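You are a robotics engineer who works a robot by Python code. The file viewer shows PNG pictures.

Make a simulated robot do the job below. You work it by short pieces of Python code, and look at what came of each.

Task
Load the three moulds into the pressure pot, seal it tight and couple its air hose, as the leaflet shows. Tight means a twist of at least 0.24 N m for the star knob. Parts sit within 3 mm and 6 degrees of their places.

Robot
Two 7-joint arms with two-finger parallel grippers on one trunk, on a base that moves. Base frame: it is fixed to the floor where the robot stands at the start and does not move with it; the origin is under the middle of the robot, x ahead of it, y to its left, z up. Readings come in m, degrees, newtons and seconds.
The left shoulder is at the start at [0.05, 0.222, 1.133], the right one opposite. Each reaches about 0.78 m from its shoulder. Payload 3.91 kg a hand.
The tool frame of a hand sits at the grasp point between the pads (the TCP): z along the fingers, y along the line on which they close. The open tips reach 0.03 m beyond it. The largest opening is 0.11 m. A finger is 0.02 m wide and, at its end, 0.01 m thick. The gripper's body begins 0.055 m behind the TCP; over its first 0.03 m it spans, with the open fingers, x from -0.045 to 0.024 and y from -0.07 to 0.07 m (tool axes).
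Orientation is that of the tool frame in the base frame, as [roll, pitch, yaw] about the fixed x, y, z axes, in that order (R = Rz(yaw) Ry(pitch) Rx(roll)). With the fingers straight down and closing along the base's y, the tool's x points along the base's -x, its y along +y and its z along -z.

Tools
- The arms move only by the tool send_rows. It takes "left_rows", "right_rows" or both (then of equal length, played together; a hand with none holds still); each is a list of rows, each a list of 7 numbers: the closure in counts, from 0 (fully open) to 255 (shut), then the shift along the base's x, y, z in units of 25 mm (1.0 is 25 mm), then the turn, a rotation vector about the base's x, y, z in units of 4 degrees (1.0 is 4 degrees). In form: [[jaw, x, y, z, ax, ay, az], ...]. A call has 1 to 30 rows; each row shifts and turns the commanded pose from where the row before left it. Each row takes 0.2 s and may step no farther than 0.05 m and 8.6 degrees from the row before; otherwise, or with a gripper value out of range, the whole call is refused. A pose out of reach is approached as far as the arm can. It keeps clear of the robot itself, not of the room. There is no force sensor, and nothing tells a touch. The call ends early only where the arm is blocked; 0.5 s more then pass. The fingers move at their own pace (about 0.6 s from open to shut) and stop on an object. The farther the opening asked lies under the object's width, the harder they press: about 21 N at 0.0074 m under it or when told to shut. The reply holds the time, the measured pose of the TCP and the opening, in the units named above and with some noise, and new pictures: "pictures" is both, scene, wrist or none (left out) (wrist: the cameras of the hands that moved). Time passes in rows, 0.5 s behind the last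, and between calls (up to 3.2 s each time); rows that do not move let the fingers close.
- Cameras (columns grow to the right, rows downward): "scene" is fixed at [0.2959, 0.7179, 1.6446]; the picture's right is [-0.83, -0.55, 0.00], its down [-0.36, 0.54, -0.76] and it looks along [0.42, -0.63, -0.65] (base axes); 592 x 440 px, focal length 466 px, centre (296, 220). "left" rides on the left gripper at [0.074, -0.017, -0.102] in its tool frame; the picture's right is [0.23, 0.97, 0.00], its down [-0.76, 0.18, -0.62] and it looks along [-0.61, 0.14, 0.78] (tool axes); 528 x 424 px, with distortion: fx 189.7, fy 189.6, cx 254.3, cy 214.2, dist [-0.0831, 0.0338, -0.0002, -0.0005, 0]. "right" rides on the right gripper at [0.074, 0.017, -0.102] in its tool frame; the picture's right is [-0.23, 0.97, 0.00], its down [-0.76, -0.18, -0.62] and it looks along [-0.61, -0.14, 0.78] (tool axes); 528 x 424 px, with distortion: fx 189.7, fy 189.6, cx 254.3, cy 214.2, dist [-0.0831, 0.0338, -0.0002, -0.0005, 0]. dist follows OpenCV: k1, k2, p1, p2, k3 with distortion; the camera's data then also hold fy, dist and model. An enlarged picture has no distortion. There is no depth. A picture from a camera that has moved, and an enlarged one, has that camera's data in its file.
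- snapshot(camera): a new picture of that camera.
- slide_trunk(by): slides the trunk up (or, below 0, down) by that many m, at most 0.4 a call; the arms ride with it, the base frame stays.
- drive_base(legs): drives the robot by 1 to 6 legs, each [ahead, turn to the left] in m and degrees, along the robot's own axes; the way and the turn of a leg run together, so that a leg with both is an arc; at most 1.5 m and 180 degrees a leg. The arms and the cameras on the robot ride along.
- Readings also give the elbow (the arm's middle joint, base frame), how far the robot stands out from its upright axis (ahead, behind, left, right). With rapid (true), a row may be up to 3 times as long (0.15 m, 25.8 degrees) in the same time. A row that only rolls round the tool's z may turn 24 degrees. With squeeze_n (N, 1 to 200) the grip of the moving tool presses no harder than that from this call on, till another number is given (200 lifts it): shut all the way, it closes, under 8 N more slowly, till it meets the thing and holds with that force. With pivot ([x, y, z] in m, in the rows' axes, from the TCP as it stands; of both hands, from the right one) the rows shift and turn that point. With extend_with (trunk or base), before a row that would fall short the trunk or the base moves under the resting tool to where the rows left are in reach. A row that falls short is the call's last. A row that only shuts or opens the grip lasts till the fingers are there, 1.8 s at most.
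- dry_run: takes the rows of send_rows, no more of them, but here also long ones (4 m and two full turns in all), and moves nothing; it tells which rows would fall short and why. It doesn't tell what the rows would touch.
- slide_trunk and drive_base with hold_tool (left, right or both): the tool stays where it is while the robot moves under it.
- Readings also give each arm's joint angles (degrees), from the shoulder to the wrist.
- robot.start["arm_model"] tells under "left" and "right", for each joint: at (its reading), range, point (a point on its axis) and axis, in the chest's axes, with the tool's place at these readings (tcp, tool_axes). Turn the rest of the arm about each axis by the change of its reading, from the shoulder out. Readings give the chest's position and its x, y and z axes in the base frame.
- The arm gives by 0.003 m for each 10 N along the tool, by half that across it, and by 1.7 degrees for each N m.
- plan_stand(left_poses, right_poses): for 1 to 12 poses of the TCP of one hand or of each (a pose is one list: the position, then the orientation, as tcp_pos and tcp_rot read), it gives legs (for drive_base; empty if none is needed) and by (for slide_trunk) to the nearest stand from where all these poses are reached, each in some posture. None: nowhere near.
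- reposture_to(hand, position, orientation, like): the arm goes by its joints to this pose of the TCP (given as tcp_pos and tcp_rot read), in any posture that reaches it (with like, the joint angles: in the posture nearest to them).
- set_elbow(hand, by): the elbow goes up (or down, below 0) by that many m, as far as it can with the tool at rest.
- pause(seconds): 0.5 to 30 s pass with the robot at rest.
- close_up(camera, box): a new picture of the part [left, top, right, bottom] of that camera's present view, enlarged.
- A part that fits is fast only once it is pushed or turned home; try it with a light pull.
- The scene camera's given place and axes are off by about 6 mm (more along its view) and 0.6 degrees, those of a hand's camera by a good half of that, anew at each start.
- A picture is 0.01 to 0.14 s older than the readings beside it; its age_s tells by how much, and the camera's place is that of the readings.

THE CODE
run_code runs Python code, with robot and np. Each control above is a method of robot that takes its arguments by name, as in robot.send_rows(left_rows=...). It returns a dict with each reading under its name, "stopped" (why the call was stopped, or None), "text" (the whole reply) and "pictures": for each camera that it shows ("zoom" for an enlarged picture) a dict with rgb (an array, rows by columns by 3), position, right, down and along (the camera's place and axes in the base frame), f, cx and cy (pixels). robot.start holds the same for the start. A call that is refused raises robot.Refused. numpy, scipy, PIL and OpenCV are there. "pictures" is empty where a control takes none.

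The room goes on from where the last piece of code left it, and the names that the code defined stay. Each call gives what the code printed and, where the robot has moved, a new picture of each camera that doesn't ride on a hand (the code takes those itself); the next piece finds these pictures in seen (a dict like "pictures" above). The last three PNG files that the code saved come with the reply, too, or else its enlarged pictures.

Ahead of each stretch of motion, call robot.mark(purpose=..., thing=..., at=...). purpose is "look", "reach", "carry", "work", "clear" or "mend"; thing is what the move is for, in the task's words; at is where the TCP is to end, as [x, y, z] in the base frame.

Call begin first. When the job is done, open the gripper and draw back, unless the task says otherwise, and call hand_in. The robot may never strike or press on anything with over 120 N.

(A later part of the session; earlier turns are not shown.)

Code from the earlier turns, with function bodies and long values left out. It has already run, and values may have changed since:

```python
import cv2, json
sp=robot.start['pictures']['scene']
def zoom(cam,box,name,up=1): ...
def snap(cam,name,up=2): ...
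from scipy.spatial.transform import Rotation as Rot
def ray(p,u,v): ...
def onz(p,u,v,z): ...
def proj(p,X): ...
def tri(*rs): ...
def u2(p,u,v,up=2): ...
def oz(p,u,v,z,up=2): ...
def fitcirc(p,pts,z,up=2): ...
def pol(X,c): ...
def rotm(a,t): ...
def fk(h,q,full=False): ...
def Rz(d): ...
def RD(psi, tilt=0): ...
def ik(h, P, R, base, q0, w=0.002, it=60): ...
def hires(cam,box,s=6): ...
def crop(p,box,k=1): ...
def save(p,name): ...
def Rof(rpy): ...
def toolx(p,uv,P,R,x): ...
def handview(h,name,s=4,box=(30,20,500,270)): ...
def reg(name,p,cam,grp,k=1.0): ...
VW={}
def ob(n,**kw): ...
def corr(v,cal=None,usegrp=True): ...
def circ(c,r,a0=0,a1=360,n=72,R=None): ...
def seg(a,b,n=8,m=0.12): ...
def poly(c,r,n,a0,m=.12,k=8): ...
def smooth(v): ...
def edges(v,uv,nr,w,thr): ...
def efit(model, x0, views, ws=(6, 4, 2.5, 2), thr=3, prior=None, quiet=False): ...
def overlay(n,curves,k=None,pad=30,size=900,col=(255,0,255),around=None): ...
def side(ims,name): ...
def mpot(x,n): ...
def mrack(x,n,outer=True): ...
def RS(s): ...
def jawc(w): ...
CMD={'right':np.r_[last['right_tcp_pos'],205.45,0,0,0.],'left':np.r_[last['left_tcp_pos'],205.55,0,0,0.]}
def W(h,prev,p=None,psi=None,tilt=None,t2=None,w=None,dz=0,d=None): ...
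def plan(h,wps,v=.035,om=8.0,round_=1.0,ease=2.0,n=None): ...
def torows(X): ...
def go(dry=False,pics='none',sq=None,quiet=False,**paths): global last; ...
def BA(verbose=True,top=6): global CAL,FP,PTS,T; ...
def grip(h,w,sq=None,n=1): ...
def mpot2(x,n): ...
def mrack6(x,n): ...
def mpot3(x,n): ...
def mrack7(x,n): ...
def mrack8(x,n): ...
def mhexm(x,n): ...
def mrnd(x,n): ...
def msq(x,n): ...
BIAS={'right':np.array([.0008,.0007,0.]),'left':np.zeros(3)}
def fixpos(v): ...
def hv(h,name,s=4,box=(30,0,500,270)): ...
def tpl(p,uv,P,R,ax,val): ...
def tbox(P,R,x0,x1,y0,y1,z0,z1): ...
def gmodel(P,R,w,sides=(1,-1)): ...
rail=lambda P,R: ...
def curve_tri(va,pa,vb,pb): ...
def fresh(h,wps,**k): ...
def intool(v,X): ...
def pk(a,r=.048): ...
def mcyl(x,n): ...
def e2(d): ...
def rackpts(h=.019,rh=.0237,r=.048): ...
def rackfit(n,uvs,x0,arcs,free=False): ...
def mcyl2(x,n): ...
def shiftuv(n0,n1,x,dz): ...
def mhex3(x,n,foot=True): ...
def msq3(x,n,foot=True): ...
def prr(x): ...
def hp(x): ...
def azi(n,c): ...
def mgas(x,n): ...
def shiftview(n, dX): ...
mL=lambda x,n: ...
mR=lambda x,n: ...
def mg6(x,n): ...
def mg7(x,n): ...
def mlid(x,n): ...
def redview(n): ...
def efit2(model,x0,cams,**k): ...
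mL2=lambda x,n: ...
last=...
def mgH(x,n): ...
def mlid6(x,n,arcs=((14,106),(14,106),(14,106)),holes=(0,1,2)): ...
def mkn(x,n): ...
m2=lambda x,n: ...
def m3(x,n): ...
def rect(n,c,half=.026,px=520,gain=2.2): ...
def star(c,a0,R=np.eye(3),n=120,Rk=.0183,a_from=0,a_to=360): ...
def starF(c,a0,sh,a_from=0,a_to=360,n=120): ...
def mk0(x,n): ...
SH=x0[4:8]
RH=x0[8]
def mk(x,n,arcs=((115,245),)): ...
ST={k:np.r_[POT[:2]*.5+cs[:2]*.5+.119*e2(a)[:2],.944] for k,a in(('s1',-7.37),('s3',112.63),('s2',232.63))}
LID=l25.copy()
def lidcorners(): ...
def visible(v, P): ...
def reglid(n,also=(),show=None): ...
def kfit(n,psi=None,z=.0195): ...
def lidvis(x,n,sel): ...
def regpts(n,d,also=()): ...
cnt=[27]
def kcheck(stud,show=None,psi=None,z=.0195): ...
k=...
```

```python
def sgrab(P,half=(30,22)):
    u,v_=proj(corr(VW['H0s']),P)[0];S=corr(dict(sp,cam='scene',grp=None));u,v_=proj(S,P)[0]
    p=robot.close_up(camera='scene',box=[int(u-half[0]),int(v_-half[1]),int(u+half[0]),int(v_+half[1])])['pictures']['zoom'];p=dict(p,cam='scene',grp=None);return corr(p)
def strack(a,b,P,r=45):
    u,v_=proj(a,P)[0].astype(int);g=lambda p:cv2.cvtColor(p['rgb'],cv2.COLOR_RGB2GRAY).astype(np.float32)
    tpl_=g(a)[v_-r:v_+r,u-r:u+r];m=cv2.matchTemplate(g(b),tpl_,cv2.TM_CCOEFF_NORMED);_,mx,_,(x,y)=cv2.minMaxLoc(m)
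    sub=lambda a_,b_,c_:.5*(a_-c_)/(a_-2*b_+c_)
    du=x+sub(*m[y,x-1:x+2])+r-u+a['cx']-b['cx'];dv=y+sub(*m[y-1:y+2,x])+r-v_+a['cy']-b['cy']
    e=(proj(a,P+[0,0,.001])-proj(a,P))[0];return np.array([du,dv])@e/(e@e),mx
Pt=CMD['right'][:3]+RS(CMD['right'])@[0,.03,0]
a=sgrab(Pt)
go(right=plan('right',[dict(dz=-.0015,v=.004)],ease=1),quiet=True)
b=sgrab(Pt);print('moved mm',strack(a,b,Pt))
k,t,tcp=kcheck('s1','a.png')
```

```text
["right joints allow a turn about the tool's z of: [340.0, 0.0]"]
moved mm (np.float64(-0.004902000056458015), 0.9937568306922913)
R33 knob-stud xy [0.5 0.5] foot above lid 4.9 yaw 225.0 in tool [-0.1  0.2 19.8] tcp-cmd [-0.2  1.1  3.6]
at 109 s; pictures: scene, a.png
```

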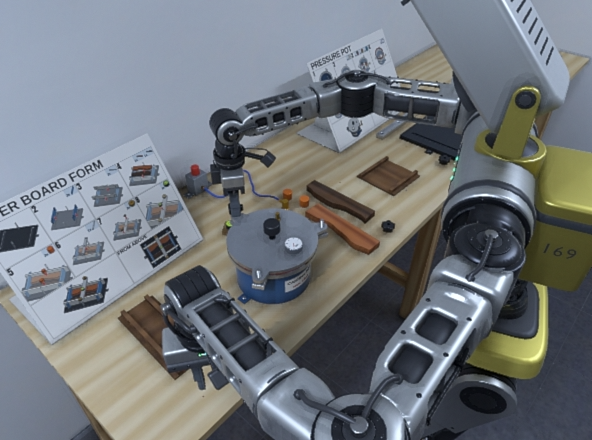

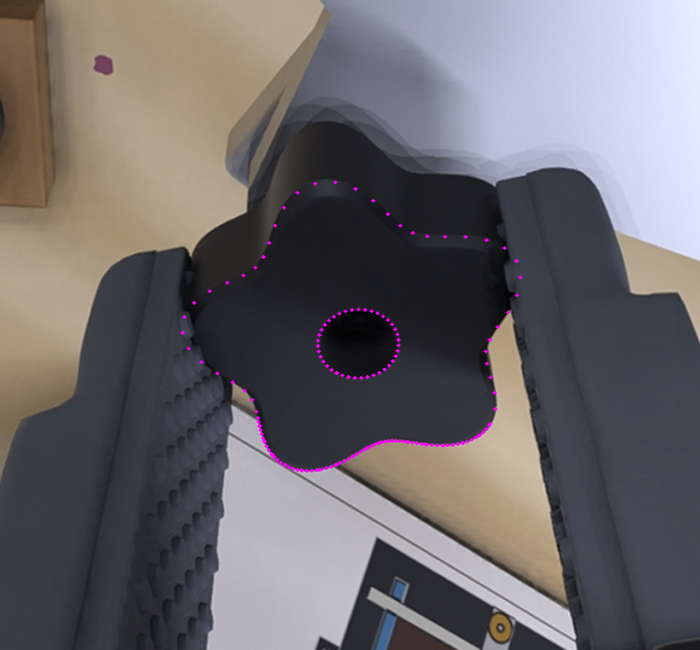

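```python
def roll(h,deg,rate=18,ease=1.5,w=None):
    a=CMD[h].copy();n=max(1,int(np.ceil(abs(deg)/rate+ease)))
    tt=np.linspace(0,1,2001);ta=min(.5,max(1e-3,ease/n));vel=np.minimum(1,np.minimum(tt,1-tt)/ta);ss=np.r_[0,np.cumsum(vel[1:]+vel[:-1])];ss/=ss[-1]
    X=np.repeat(a[None],n+1,0);X[:,3]+=deg*np.interp(np.arange(n+1)/n,tt,ss)
    if w is not None:X[1:,6]=jawc(w)
    return X
robot.mark(purpose='work',thing='star knob',at=list(CMD['right'][:3]))
go(right=roll('right',-120))
k,t,tcp=kcheck('s1','a.png')
```

```text
right t 110.9 cmd [  0.8883   0.0878   0.9675 105.       0.       0.     255.    ] err mm [-0.6  0.8  2.5] deg [-0.24 -0.27 -0.1 ] w 0.0332 q [90.8, 2.7, -100.9, 48.5, -82.5, 82.4, -47.8] elb [0.7153, -0.1393, 1.1953] chest 1.1948
["right joints allow a turn about the tool's z of: [220.0, -120.0]"]
R34 knob-stud xy [-0.1 -0.3] foot above lid 4.7 yaw 105.2 in tool [-0.3 -0.  19.4] tcp-cmd [-0.9  1.2  3. ]
at 111 s; pictures: scene, a.png
```

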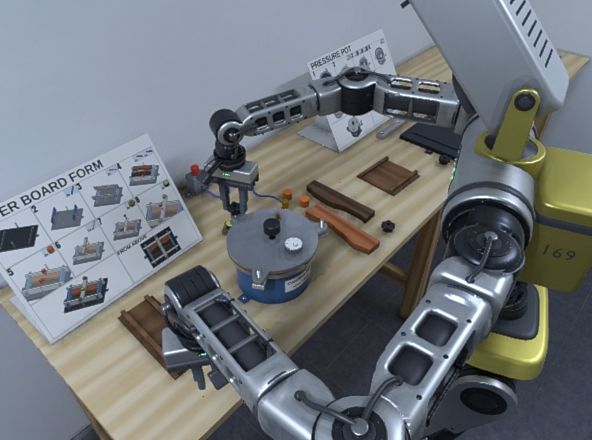

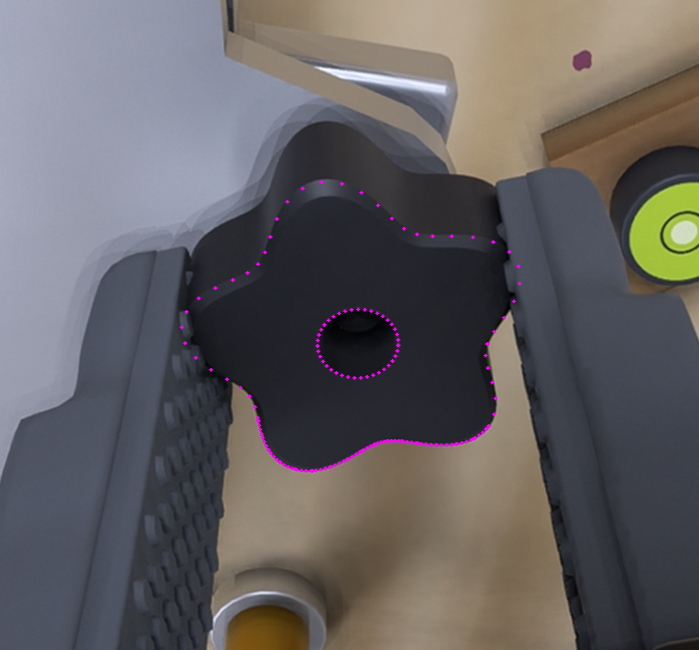

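```python
go(right=roll('right',-204,rate=22))
k,t,tcp=kcheck('s1','a.png')
zoom('scene',[212,185,272,235],'b.png',1.5);
```

```text
right t 113.4 cmd [  0.8883   0.0878   0.9675 -99.       0.       0.     255.    ] err mm [-0.4 -0.3  2.3] deg [0.31 0.05 0.5 ] w 0.0332 q [92.7, 2.2, -105.7, 48.0, -77.1, 80.1, 154.8] elb [0.7142, -0.1397, 1.2026] chest 1.1948
["right joints allow a turn about the tool's z of: [20.0, -320.0]"]
R35 knob-stud xy [-0.1 -0.1] foot above lid 4.0 yaw -98.5 in tool [-0.2  0.  19. ] tcp-cmd [-0.8  0.6  1.9]
at 113 s; pictures: scene, a.png, b.png
```

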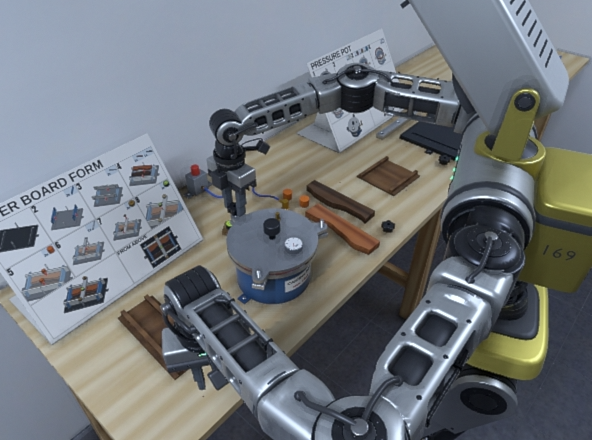

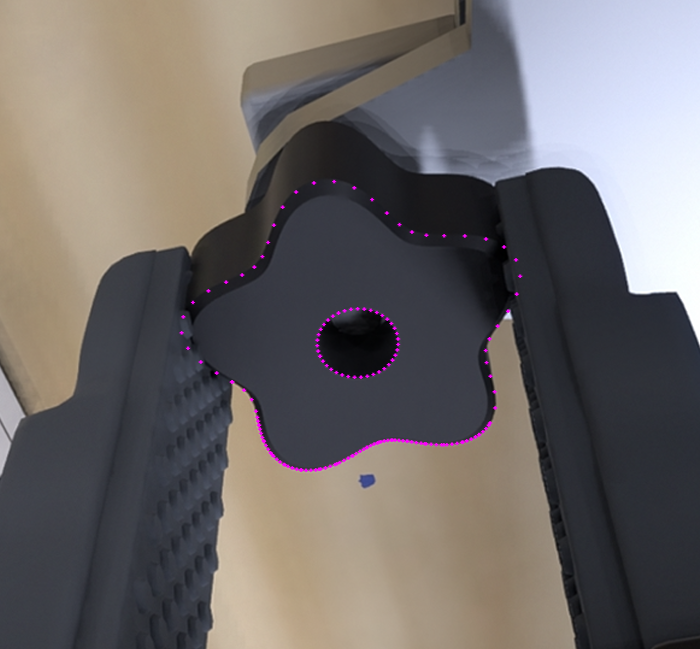

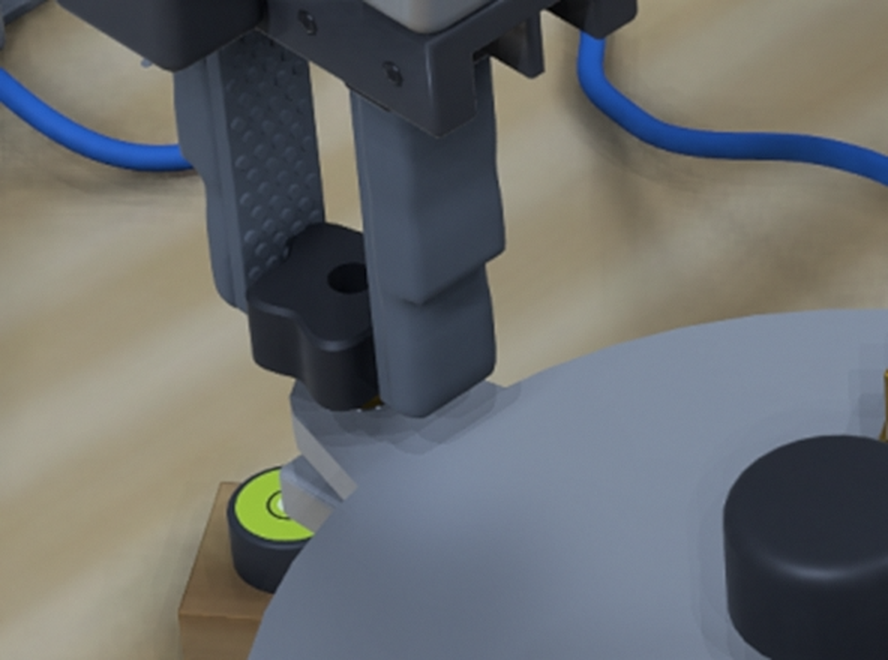

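```python
def yawerr(): return float(np.degrees(Rot.from_matrix(Rof(last['right_tcp_rot'])@RS(CMD['right']).T).as_rotvec())[2])
def rewind(deg,wopen=.047):
    a=CMD['right'].copy();b=W('right',a,w=wopen);CMD['right']=b
    X=roll('right',deg,rate=23.5,ease=1.2);c=W('right',X[-1],w=0.);CMD['right']=a
    return go(right=np.r_[[a],X,[c]],quiet=True)
e0=yawerr();go(right=np.array([CMD['right'],W('right',CMD['right'],w=.047)]),quiet=True);print('yaw err held/open',e0,yawerr(),last['right_joint angles'])
X=roll('right',324,rate=23.5,ease=1.2);go(right=np.r_[X,[W('right',X[-1],w=0.)]])
k,t,tcp=kcheck('s1','a.png',psi=CMD['right'][3]+36,z=.017)
```

```text
["right joints allow a turn about the tool's z of: [20.0, -320.0]"]
yaw err held/open 0.5002605301458308 -0.19965052799354088 [92.5, 2.2, -105.9, 48.1, -77.1, 80.0, 155.3]
right t 117.8 cmd [  0.8883   0.0878   0.9675 225.       0.       0.     255.    ] err mm [-0.6  1.7  1. ] deg [0.28 0.   0.2 ] w 0.033 q [88.5, 2.9, -96.2, 48.0, -86.8, 84.1, -168.3] elb [0.7126, -0.1414, 1.1831] chest 1.1948
["right joints allow a turn about the tool's z of: [340.0, 0.0]"]
R36 knob-stud xy [-1.7 -1.3] foot above lid 8.4 yaw 257.1 in tool [ 3.1  0.4 13.2] tcp-cmd [0.1 1.5 0.5]
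at 118 s; pictures: scene, a.png
```

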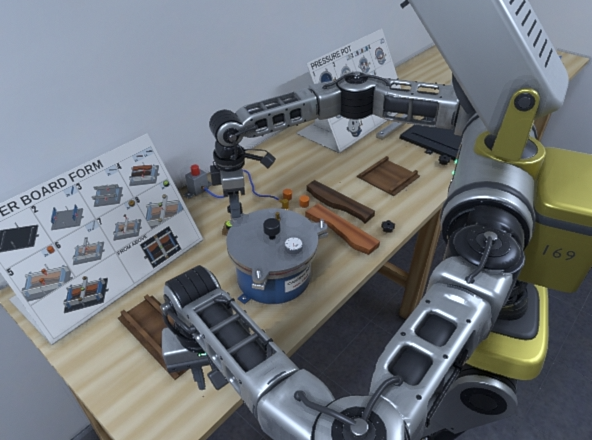

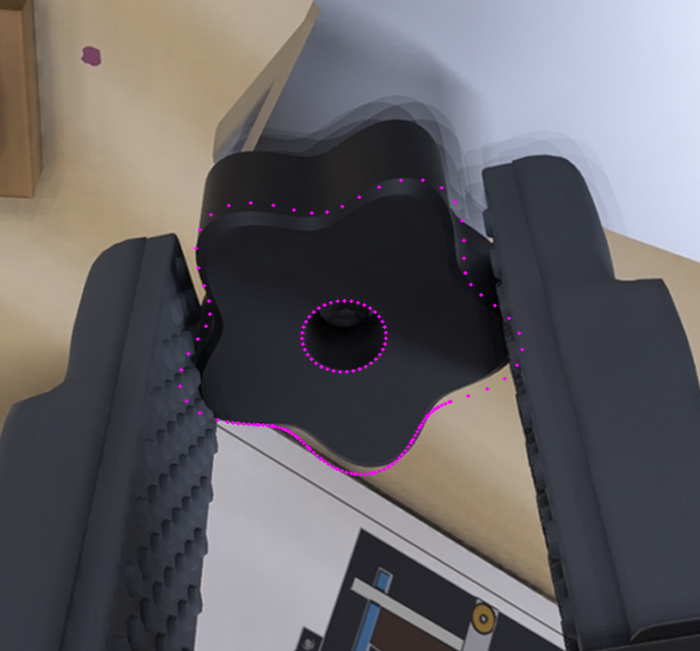

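```python
def kfit(n,psi=None,z=.0195,stud=None):
    v=VW[n];c=corr(v);c0=corr(v,usegrp=False);p=v['P']+v['R']@[0,0,z]+c['position']-c0['position']
    a0=v['cmd'][3] if psi is None else psi
    x=efit(lambda x,n:[circ(x[:3],RH,n=40)],p,[n],ws=(14,8,4,2),thr=1.5,quiet=True,prior=lambda x:(x[2]-p[2])*1e5)
    x=efit(lambda x,n:mk(x,n,((130,230),)),[*x,a0],[n],ws=(5,4,3,2),thr=2,quiet=True);return x
k=kfit('R36z',261,.0175);print((k[:2]-ST['s1'][:2])*1e3,(k[2]-.022-LID[2])*1e3,k[3],intool(VW['R36z'],k[:3])*1e3)
go(right=roll('right',-60,rate=15));print(yawerr())
k,t,tcp=kcheck('s1','a.png',psi=CMD['right'][3]+36,z=.0177)
zoom('scene',[222,200,252,224],'b.png',1.5);
```

```text
[0.8076 0.718 ] 3.2962024498572884 261.3987388733005 [-0.0832  0.0724 18.3624]
right t 119.6 cmd [  0.8883   0.0878   0.9675 165.       0.       0.     255.    ] err mm [-1.   1.1  0. ] deg [ 0.02 -0.32  0.  ] w 0.033 q [89.0, 2.8, -98.1, 48.2, -85.5, 83.0, -108.0] elb [0.7118, -0.1421, 1.189] chest 1.1996
["right joints allow a turn about the tool's z of: [280.0, -60.0]"]
0.0002617993877979061
R37 knob-stud xy [ 0.5 -0. ] foot above lid 3.9 yaw 201.1 in tool [ 0.2  0.1 17.9] tcp-cmd [-0.1  0.9  0.6]
at 120 s; pictures: scene, a.png, b.png
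```

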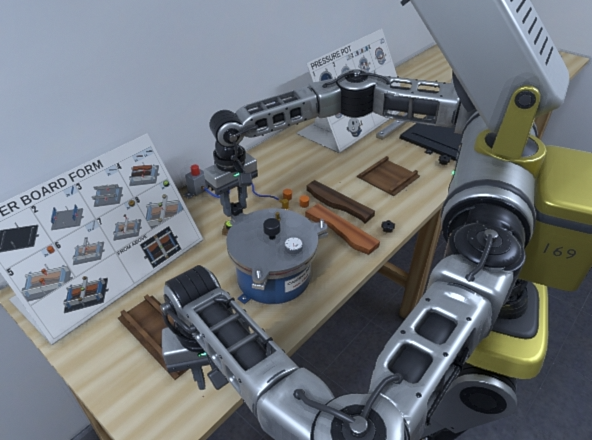

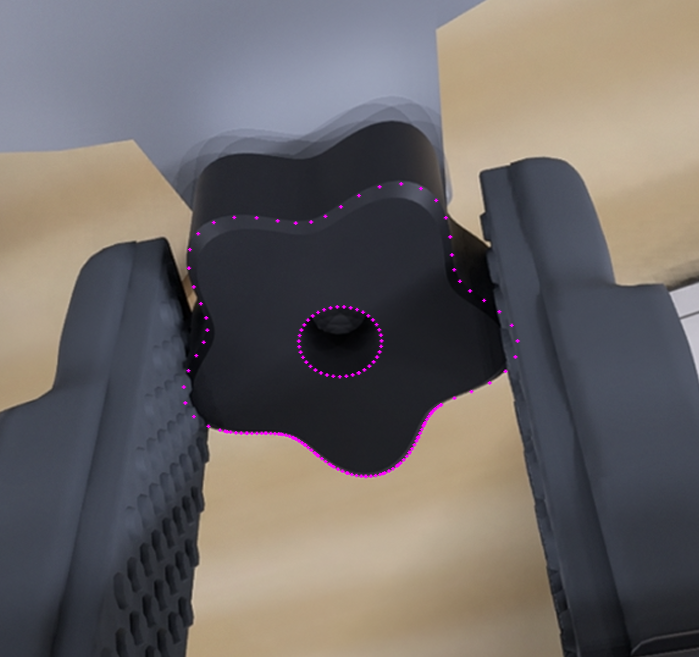

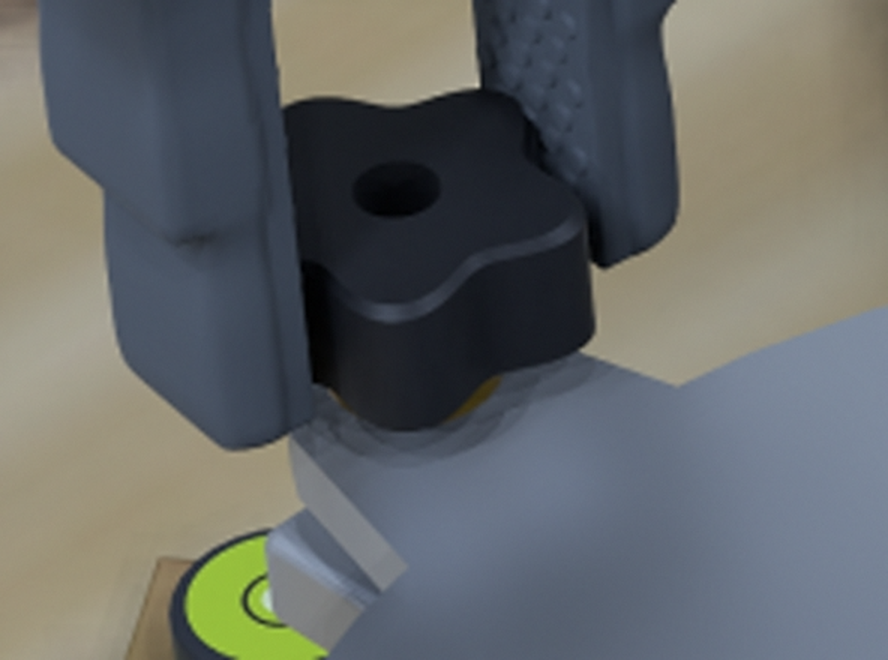

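```python
def kheight(stud,guess,show=None):
    s=ST[stud];P=np.array([s[0],s[1],LID[2]+.022+guess]);c=sgrab(P,(22,16));VW['tmp']=dict(c,cam='none',grp=None)
    x=efit(lambda x,n:[circ([s[0]+x[1]*c['right'][0],s[1]+x[1]*c['right'][1],x[0]],RH,n=40)],[P[2],0],['tmp'],ws=(14,8,5,3),thr=1,quiet=True)
    if show: save(overlay('tmp',[circ([s[0]+x[1]*c['right'][0],s[1]+x[1]*c['right'][1],x[0]],RH,n=20)],size=600,pad=200),show)
    return round((x[0]-.022-LID[2])*1e3,2),round(x[1]*1e3,2)
print(kheight('s1',.0035,'b.png'))
go(right=roll('right',-180,rate=22));print(yawerr())
print(kheight('s1',.003,'c.png'))
go(right=roll('right',-84,rate=22));print(yawerr())
k,t,tcp=kcheck('s1','a.png',psi=CMD['right'][3]+36,z=.018)
```

```text
(np.float64(4.46), np.float64(0.06))
right t 121.9 cmd [  0.8883   0.0878   0.9675 -15.       0.       0.     255.    ] err mm [-1.7  0.8  0.5] deg [-0.12  0.34  0.2 ] w 0.033 q [91.2, 2.1, -103.3, 47.5, -79.8, 81.4, 71.2] elb [0.712, -0.1406, 1.1997] chest 1.1978
["right joints allow a turn about the tool's z of: [100.0, -240.0]"]
0.2005229387723337
(np.float64(3.89), np.float64(0.05))
right t 123.4 cmd [  0.8883   0.0878   0.9675 -99.       0.       0.     255.    ] err mm [ 0.1  0.7 -0.7] deg [0.11 0.08 0.  ] w 0.033 q [92.3, 2.2, -105.8, 48.2, -77.4, 79.8, 155.4] elb [0.717, -0.1362, 1.2042] chest 1.1967
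["right joints allow a turn about the tool's z of: [20.0, -320.0]"]
8.726646258469676e-05
R38 knob-stud xy [-0.1  0.1] foot above lid 3.3 yaw -62.9 in tool [ 0.  -0.  17.1] tcp-cmd [-0.8  1.1 -0.7]
at 123 s; pictures: scene, b.png, c.png, a.png
```

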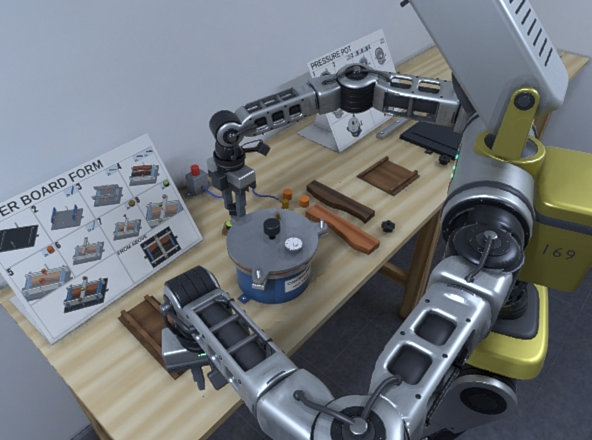

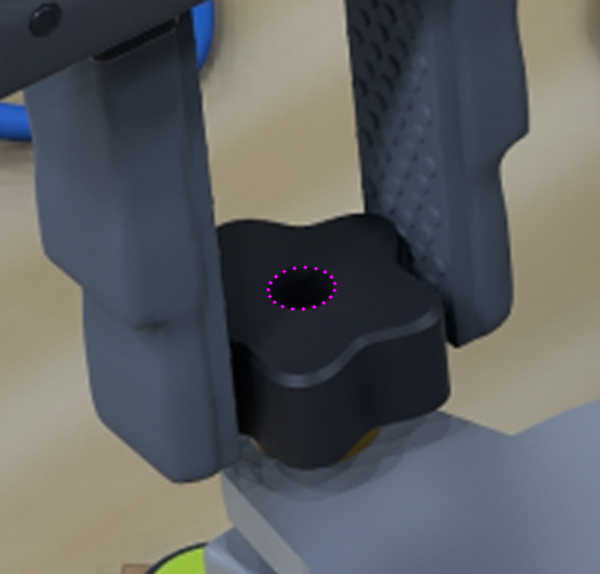

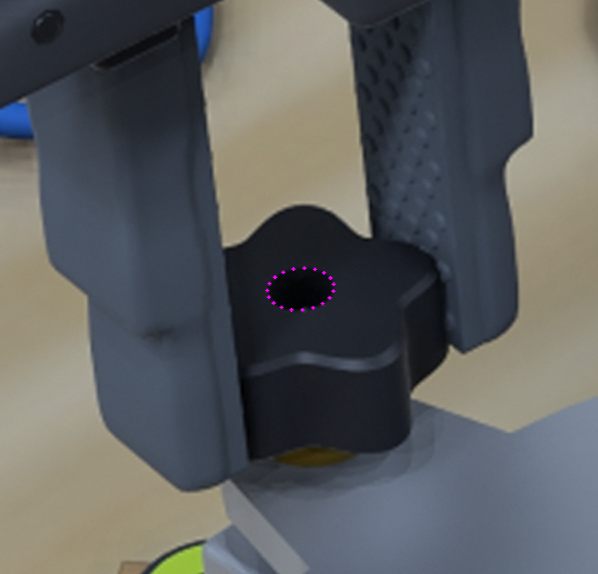

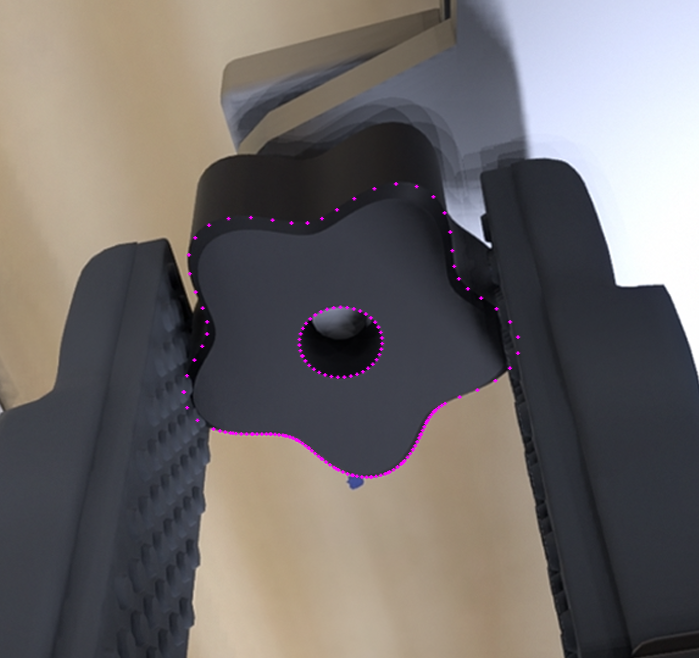

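```python
_go=go
def go(**k):
    import io,contextlib
    buf=io.StringIO()
    with contextlib.redirect_stdout(buf): r=_go(**k)
    s='\n'.join(l for l in buf.getvalue().split('\n') if l and 'joints allow' not in l)
    if s:print(s)
    return r
def rewind(deg,wopen=.047,then=None):
    a=CMD['right'].copy();b=W('right',a,w=wopen);CMD['right']=b
    X=roll('right',deg,rate=23.5,ease=1.2);c=W('right',X[-1],w=0.);CMD['right']=a
    return go(right=np.r_[[a],X,[c]],quiet=True)
def status(tag=''): print(tag,'psi',round(CMD['right'][3],1),'lag %.2f'%yawerr(),'w',last['right_grip_width'],'q7',last['right_joint angles'][6],'z err %.1f'%((last['right_tcp_pos'][2]-CMD['right'][2])*1e3))
rewind(324);status('regrip')
go(right=roll('right',-324,rate=22),quiet=True);status('972');print(kheight('s1',.0025,'b.png'))
if abs(yawerr())<.7:
    rewind(324);status('regrip')
    go(right=roll('right',-240,rate=22),quiet=True);status('1212');print(kheight('s1',.0017,'c.png'))
k,t,tcp=kcheck('s1','a.png',psi=CMD['right'][3]+36,z=.019)
```

```text
regrip psi 225.0 lag 0.20 w 0.033 q7 -168.2 z err 1.1
972 psi -99.0 lag 0.20 w 0.033 q7 155.2 z err 0.5
(np.float64(2.46), np.float64(0.12))
regrip psi 225.0 lag 0.40 w 0.033 q7 -168.5 z err 1.0
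1212 psi -15.0 lag 0.10 w 0.033 q7 71.5 z err 0.1
(np.float64(1.59), np.float64(0.07))
R39 knob-stud xy [ 0.2 -0. ] foot above lid 1.9 yaw 20.6 in tool [-0.4 -0.1 19.7] tcp-cmd [-0.   0.9  0.4]
at 139 s; pictures: scene, b.png, c.png, a.png
```

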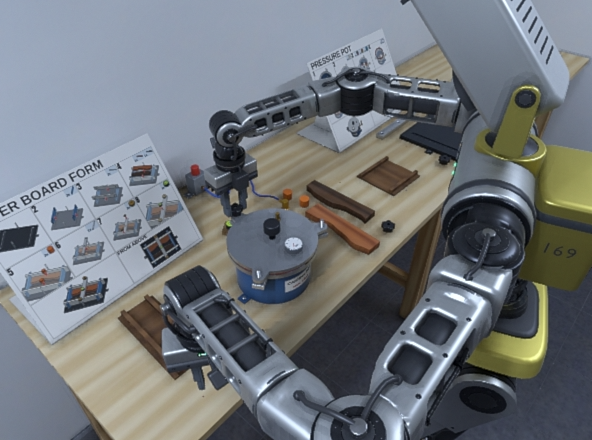

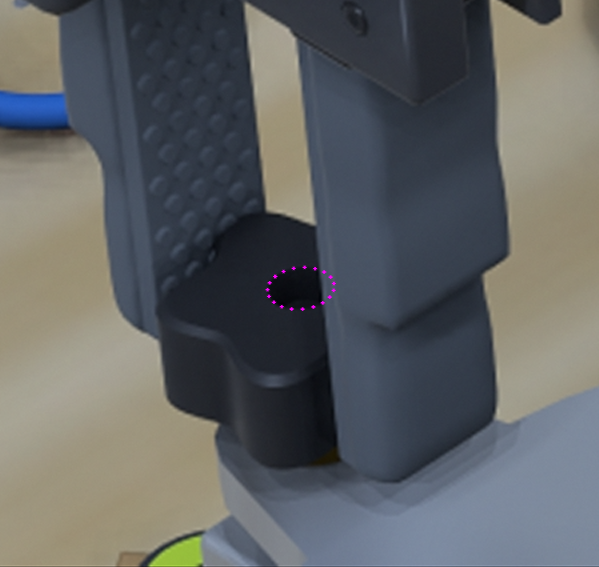

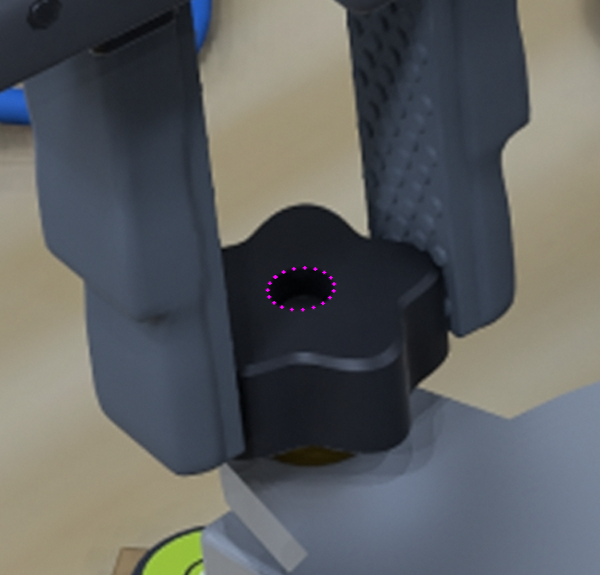

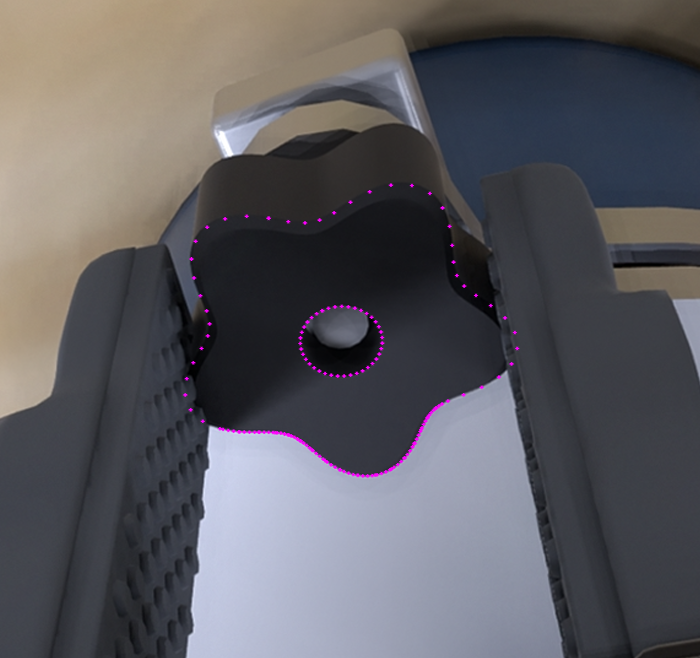

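```python
tot=1212
go(right=roll('right',-84,rate=22),quiet=True);tot+=84;status(tot)
if abs(yawerr())<.7:
    rewind(324);status('regrip')
    for st_ in (-120,-34,-34,-34,-34,-34,-34):
        go(right=roll('right',st_,rate=20,ease=1),quiet=True);tot-=st_;status(tot)
        if yawerr()>.55 or last['stopped'] or abs(last['right_grip_width']-.033)>.0004:break
print(kheight('s1',.0005,'c.png'))
k,t,tcp=kcheck('s1','a.png',z=.021)
```

```text
1296 psi -99.0 lag 0.20 w 0.033 q7 155.0 z err -0.2
regrip psi 225.0 lag 0.30 w 0.033 q7 -168.7 z err 0.9
1416 psi 105.0 lag 0.30 w 0.033 q7 -47.9 z err 0.2
1450 psi 71.0 lag 0.40 w 0.033 q7 -14.0 z err 0.1
1484 psi 37.0 lag 0.80 w 0.033 q7 19.3 z err -0.7
(np.float64(-3.9), np.float64(-5.71))
R40 knob-stud xy [-1.5  0.2] foot above lid -1.3 yaw 37.4 in tool [ 0.4 -0.4 20.3] tcp-cmd [-2.2  0.9 -2.1]
at 149 s; pictures: scene, c.png, a.png
```

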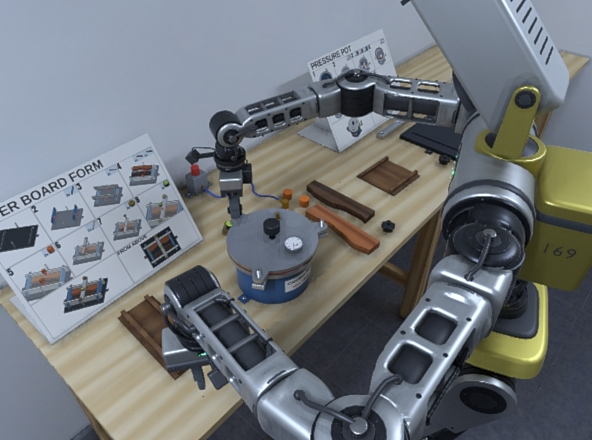

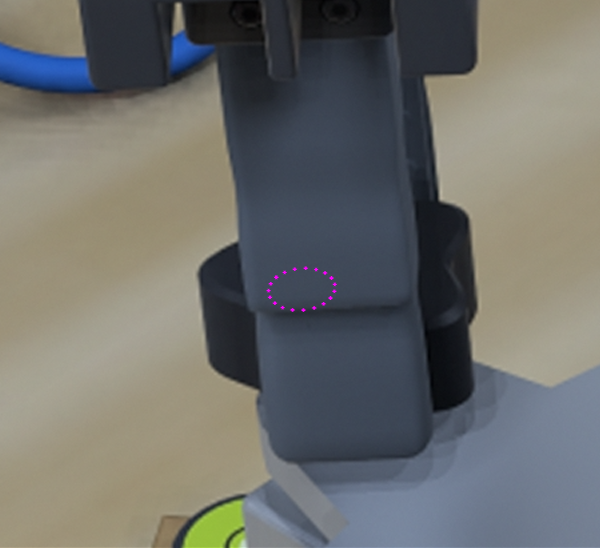

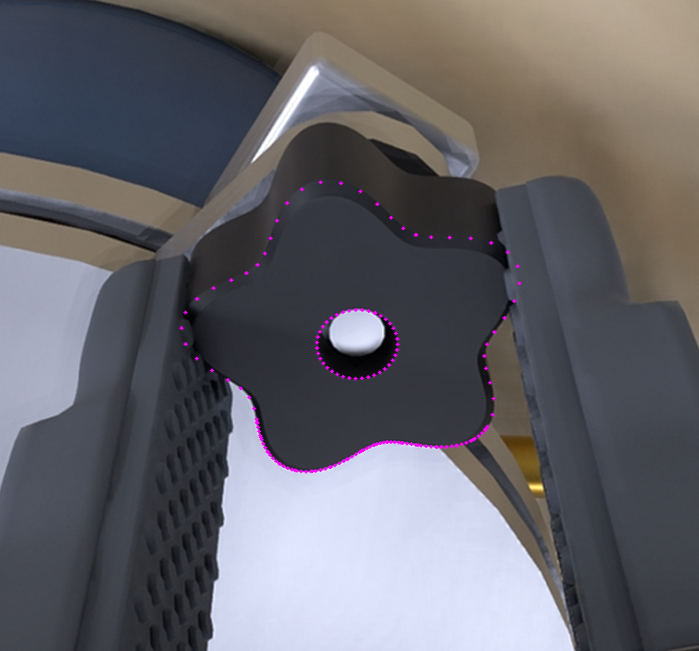

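```python
for st_ in (-8,-8):
    go(right=roll('right',st_,rate=8,ease=1),quiet=True);tot-=st_;status(tot);print(last['right_tcp_rot'])
    if yawerr()>1.25 or last['stopped'] or abs(last['right_grip_width']-.033)>.0004:break
k,t,tcp=kcheck('s1','a.png',z=.021)
H=hires('scene',[215,190,335,305],6);reg('H9',H,'scene',None)
def m4(x,n): return mlid6(x,n,arcs=((30,106),(14,106),(14,80)),holes=())
def m4(x,n):
    L=mlid6(x,n,arcs=((30,106),(14,106),(14,80)),holes=(1,2));return L
l9=efit(m4,LID,['H9'],ws=(4,3,2),prior=lambda x:np.r_[(x[:2]-LID[:2])*1e4]);l7=efit(m4,LID,['H7'],ws=(4,3,2),prior=lambda x:np.r_[(x[:2]-LID[:2])*1e4])
save(cv2.resize(H['rgb'],None,fx=1.5,fy=1.5,interpolation=cv2.INTER_CUBIC),'b.png')
```

```text
1492 psi 29.0 lag 0.70 w 0.033 q7 27.1 z err -0.8
[179.7, 0.4, 29.7]
1500 psi 21.0 lag 0.50 w 0.033 q7 35.1 z err -0.8
[179.7, 0.4, 21.5]
R41 knob-stud xy [-2.9  1.5] foot above lid -3.1 yaw 21.2 in tool [ 0.2 -0.2 20. ] tcp-cmd [-3.6  2.5 -4.2]
fit [ 0.7696  0.104   0.9253 -7.3067  0.0702  0.4475] med 0.24 n 170
fit [ 0.7696  0.104   0.9244 -7.2923 -0.0115 -0.0826] med 0.24 n 170
at 151 s; pictures: scene, a.png, b.png
```

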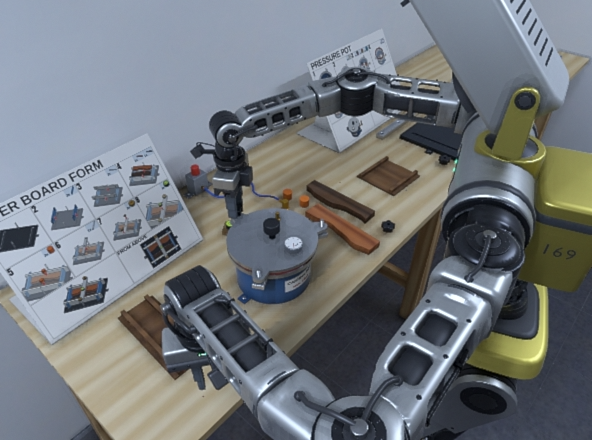

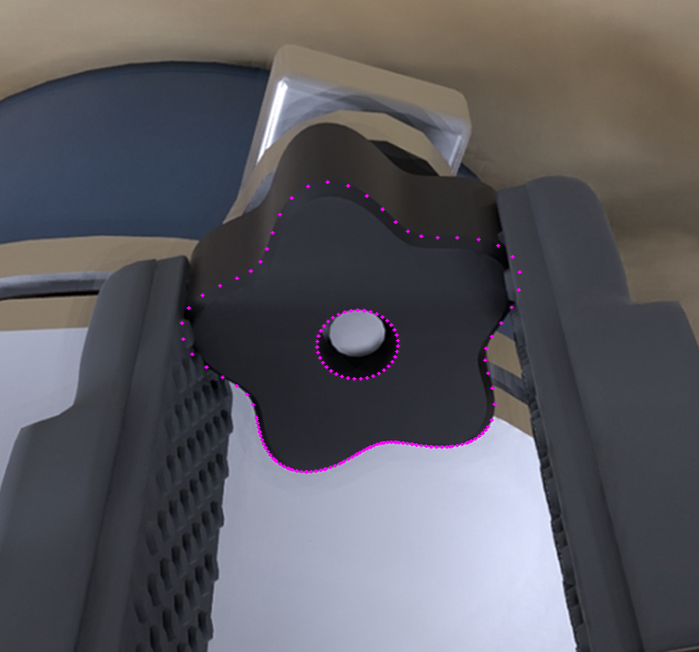

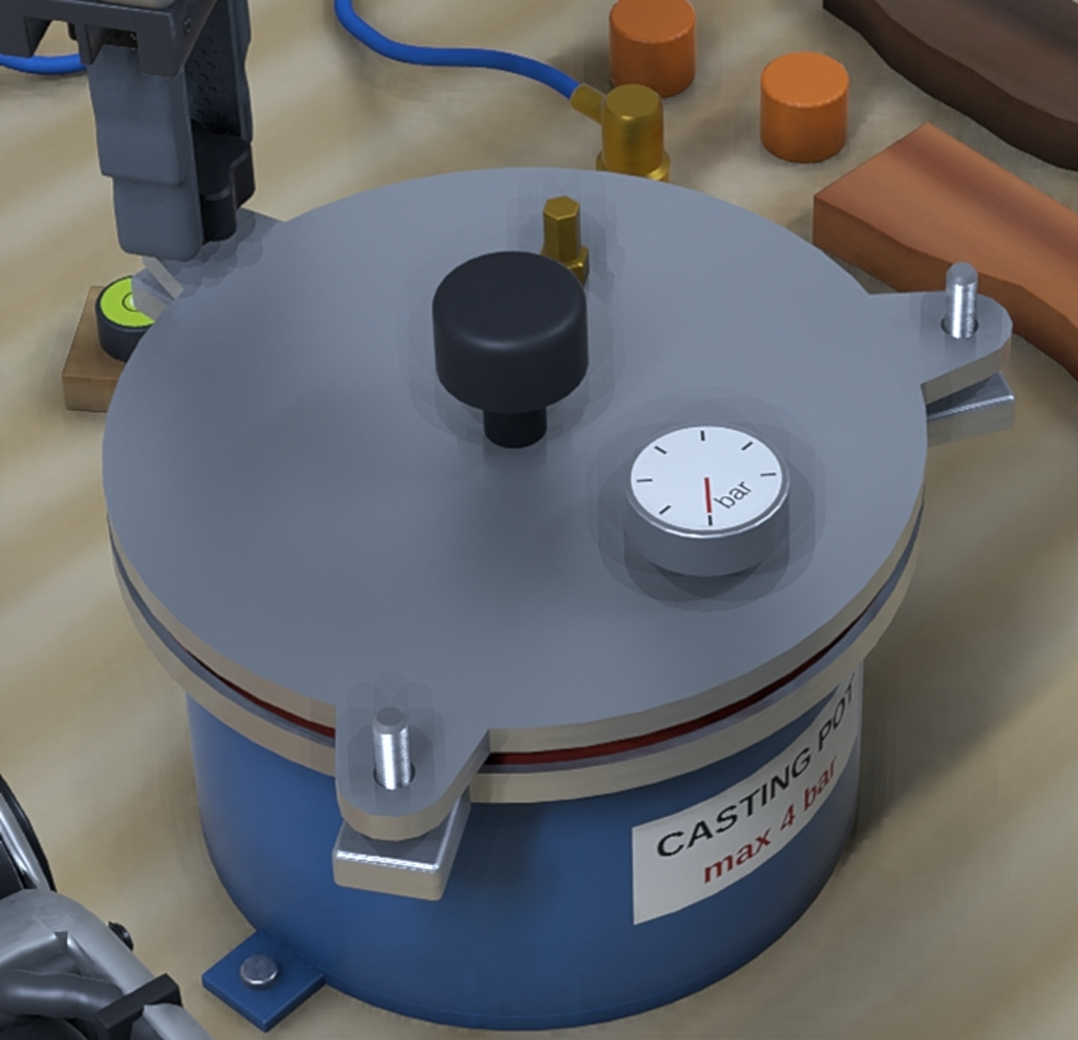

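```python
robot.mark(purpose='mend',thing='star knob',at=list(CMD['right'][:3]))
go(right=roll('right',36,rate=18,ease=1),quiet=True);tot-=36;status(tot)
def lidpose(holes=(1,2),arcs=((30,106),(14,106),(14,80)),name='Hl'):
    H=hires('scene',[215,190,335,305],6);reg(name,H,'scene',None)
    m=lambda x,n:mlid6(x,n,arcs=arcs,holes=holes)
    pr=lambda x:np.r_[(x[:2]-LID[:2])*1e4,(x[3]-LID[3])*5]
    l=efit(m,LID,[name],ws=(4,3,2),prior=pr,quiet=True);l0=efit(m,LID,['H7'],ws=(4,3,2),prior=pr,quiet=True)
    d=l-l0;print('lid dz mm %.2f tilt'%(d[2]*1e3),np.round(d[4:],2));return H
H=lidpose();save(cv2.resize(H['rgb'],None,fx=1.2,fy=1.2,interpolation=cv2.INTER_CUBIC),'b.png')
```

```text
1464 psi 57.0 lag -0.40 w 0.033 q7 0.4 z err -0.7
lid dz mm 0.27 tilt [0.04 0.15]
at 152 s; pictures: scene, b.png
```

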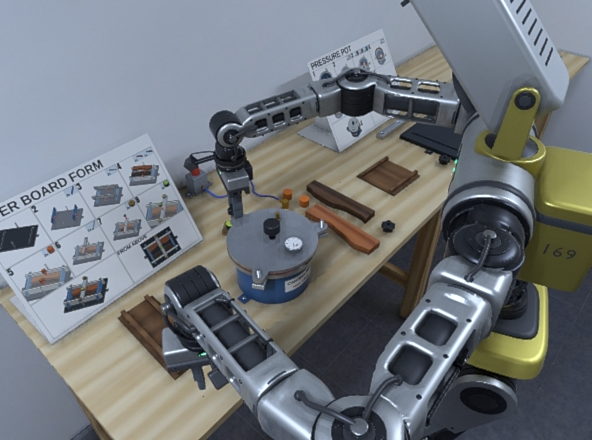

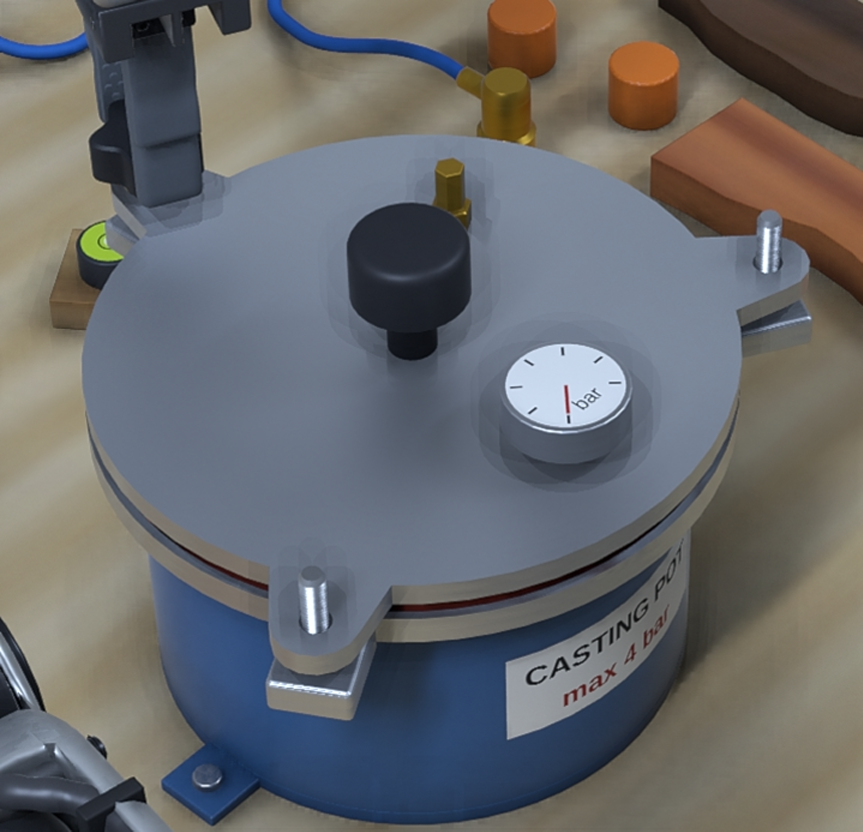

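```python
KN={'s1':dict(tot=tot,lobe=CMD['right'][3]%72)}
BIAS['right'][:]=[-.0004,.0008,.0008]
def fetch(key,lobe,psi,mid,name):
    k=PTS[key];g=k-BIAS['right']
    robot.mark(purpose='clear',thing='star knob',at=list(CMD['right'][:3]+[0,0,.06]));grip('right',.05)
    robot.mark(purpose='reach',thing='star knob',at=[k[0],k[1],.8405])
    X=plan('right',[dict(dz=.055,v=.03)]+mid+[dict(p=[g[0],g[1],.93],psi=psi),dict(p=[g[0],g[1],.885],v=.022)],v=.045,om=8.4)
    r=go(dry=True,right=X)
    if 'every row' not in r['text']:return
    go(right=X);v=hv('right',name,s=6,box=(190,110,350,260))
    kk=efit(lambda x,n:[circ(x[:3],RH,n=30)],k,[name],ws=(20,10,4,2),prior=lambda x:(x[2]-.8212)*3e4,thr=2)
    x=efit(mk,[*kk,lobe],[name],ws=(6,4,3,2),thr=2);t=intool(v,x[:3]);print(t)
    save(overlay(name,mk(x,name)+[starF(x[:3]-[0,0,.0008],x[3],SH,n=60)],size=900,pad=200),'a.png')
    return v,x,t
res=fetch('k3',-4,104,[dict(p=[.85,-.02,1.03],psi=65),dict(p=[.72,-.30,1.0],psi=84),dict(p=[.615,-.56,.965],psi=101)],'RK3')
```

```text
right t 152.1 cmd [  0.8883   0.0878   0.9675  57.       0.       0.     139.3013] err mm [-0.1  1.9  1.3] deg [-0.02 -0.22  0.1 ] w 0.05 q [90.3, 2.2, -100.8, 47.5, -82.7, 82.3, -0.5] elb [0.7142, -0.1386, 1.1971] chest 1.1973
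23 rows; every row is in reach
right t 157.2 cmd [  0.603   -0.592    0.885  104.       0.       0.     139.3013] err mm [-0.4  0.3  0.5] deg [-0.12  0.07  0.4 ] w 0.05 q [102.7, 122.0, -116.6, 90.5, -97.1, 74.4, -121.5] elb [0.3442, -0.4913, 1.1548] chest 1.1948
fit [ 0.6019 -0.5908  0.8212] med 0.09 n 31
fit [ 0.6019 -0.5908  0.8212 -6.202 ] med 0.1 n 121
[ 0.0011 -0.0005  0.0642]
at 157 s; pictures: scene, a.png
```

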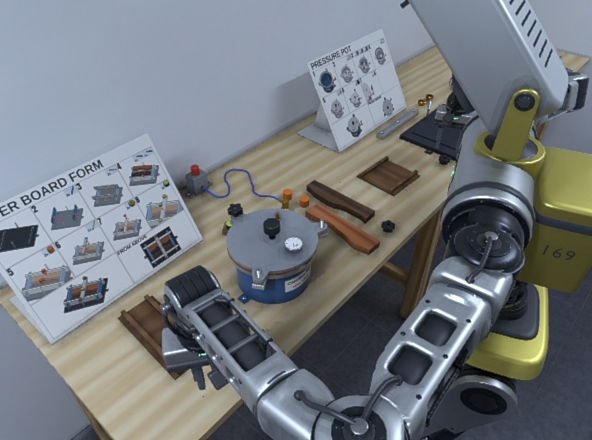

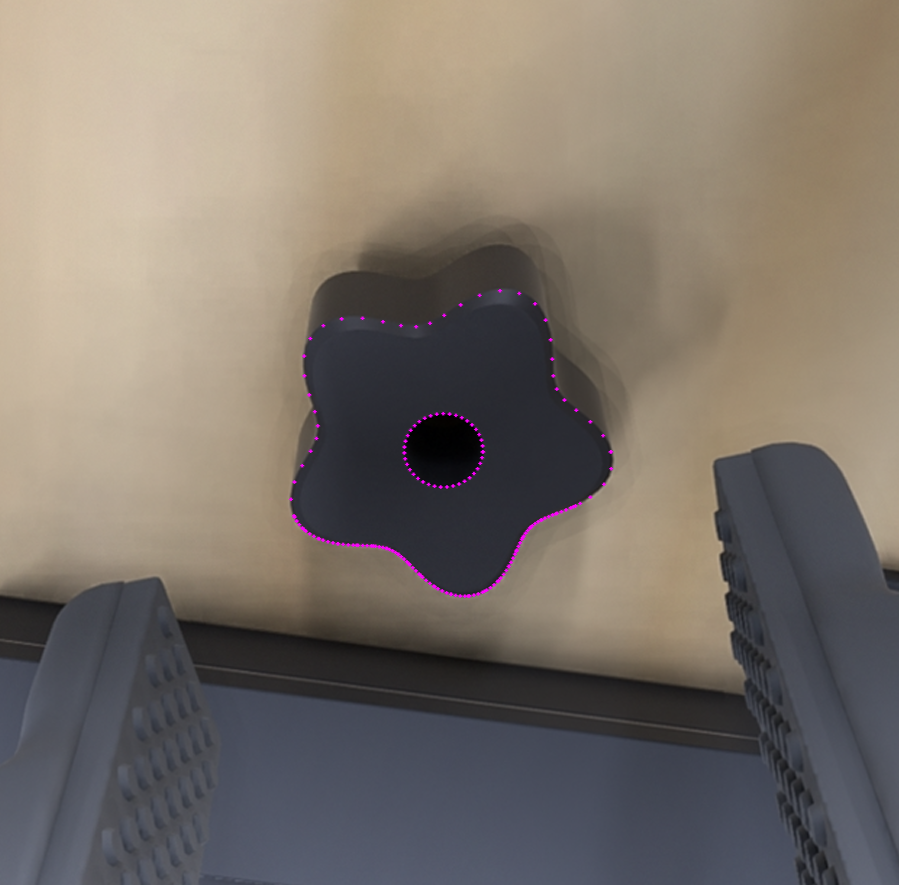

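```python
def takeknob(res,psi,name):
    v,x,t=res;d=v['R']@t;p=x[3]+36*round((psi-x[3])/36)
    go(right=plan('right',[dict(d=[d[0],d[1],-.018],psi=p,w=.047),dict(dz=d[2]+.0185+.018)],v=.018,ease=1.5),quiet=True)
    grip('right',0.)
    v=hv('right',name,s=6,box=(190,130,330,260));k=kfit(name,x[3]+72*round((p-x[3])/72-.01),.0188);tk=intool(v,k[:3]);print(k,tk)
    save(overlay(name,[starF(k[:3]-[0,0,.0008],k[3],SH,n=60),circ(k[:3],RH,n=20)],size=600,pad=120),'a.png')
    return tk,k[3]-CMD['right'][3]
def carryknob(stud,tk,rel,psi,mid):
    s=ST[stud];g=s-RD(psi)@tk-BIAS['right']+[0,0,.022+.006]
    robot.mark(purpose='carry',thing='star knob',at=list(g-[0,0,.022]))
    X=plan('right',[dict(dz=.06,v=.03)]+mid+[dict(p=[g[0],g[1],1.02],psi=psi,v=.035),dict(p=g,v=.014)],v=.045,om=8.4)
    r=go(dry=True,right=X)
    if 'every row' not in r['text']:return
    go(right=X);return kcheck(stud,'b.png',psi=psi+rel,z=tk[2])
tk,rel=takeknob(res,104,'RK3b')
if .031<last['right_grip_width']<.035:
    out=carryknob('s3',tk,rel,250,[dict(p=[.66,-.47,.98],psi=130),dict(p=[.735,-.24,1.03],psi=170),dict(p=[.724,.17,1.03],psi=246)])
    save(VW['R%d'%cnt[0]],'c.png')
```

```text
right t 159.3 cmd [  0.6022  -0.5912   0.8393 101.798    0.       0.     255.    ] err mm [1.1 0.6 0.1] deg [-0.02  0.1   0.1 ] w 0.0329 q [105.6, 119.4, -127.0, 86.6, -96.9, 66.5, -119.0] elb [0.3578, -0.4949, 1.1474] chest 1.1955
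[ 0.6026 -0.591   0.8213 65.7765] [-0.0005 -0.0002  0.0186]
26 rows; every row is in reach
right t 164.9 cmd [  0.724    0.2127   0.9898 250.       0.       0.     255.    ] err mm [-2.   2.1 -0. ] deg [0.38 0.18 0.1 ] w 0.0329 q [91.4, -11.0, -95.7, 64.9, -86.0, 84.8, -162.5] elb [0.6899, -0.0725, 1.2046] chest 1.1967
R42 knob-stud xy [-1.5 -0.2] foot above lid 25.2 yaw 213.8 in tool [-0.  -0.  18.6] tcp-cmd [-1.5  0.9  0.4]
at 165 s; pictures: scene, a.png, b.png, c.png
```

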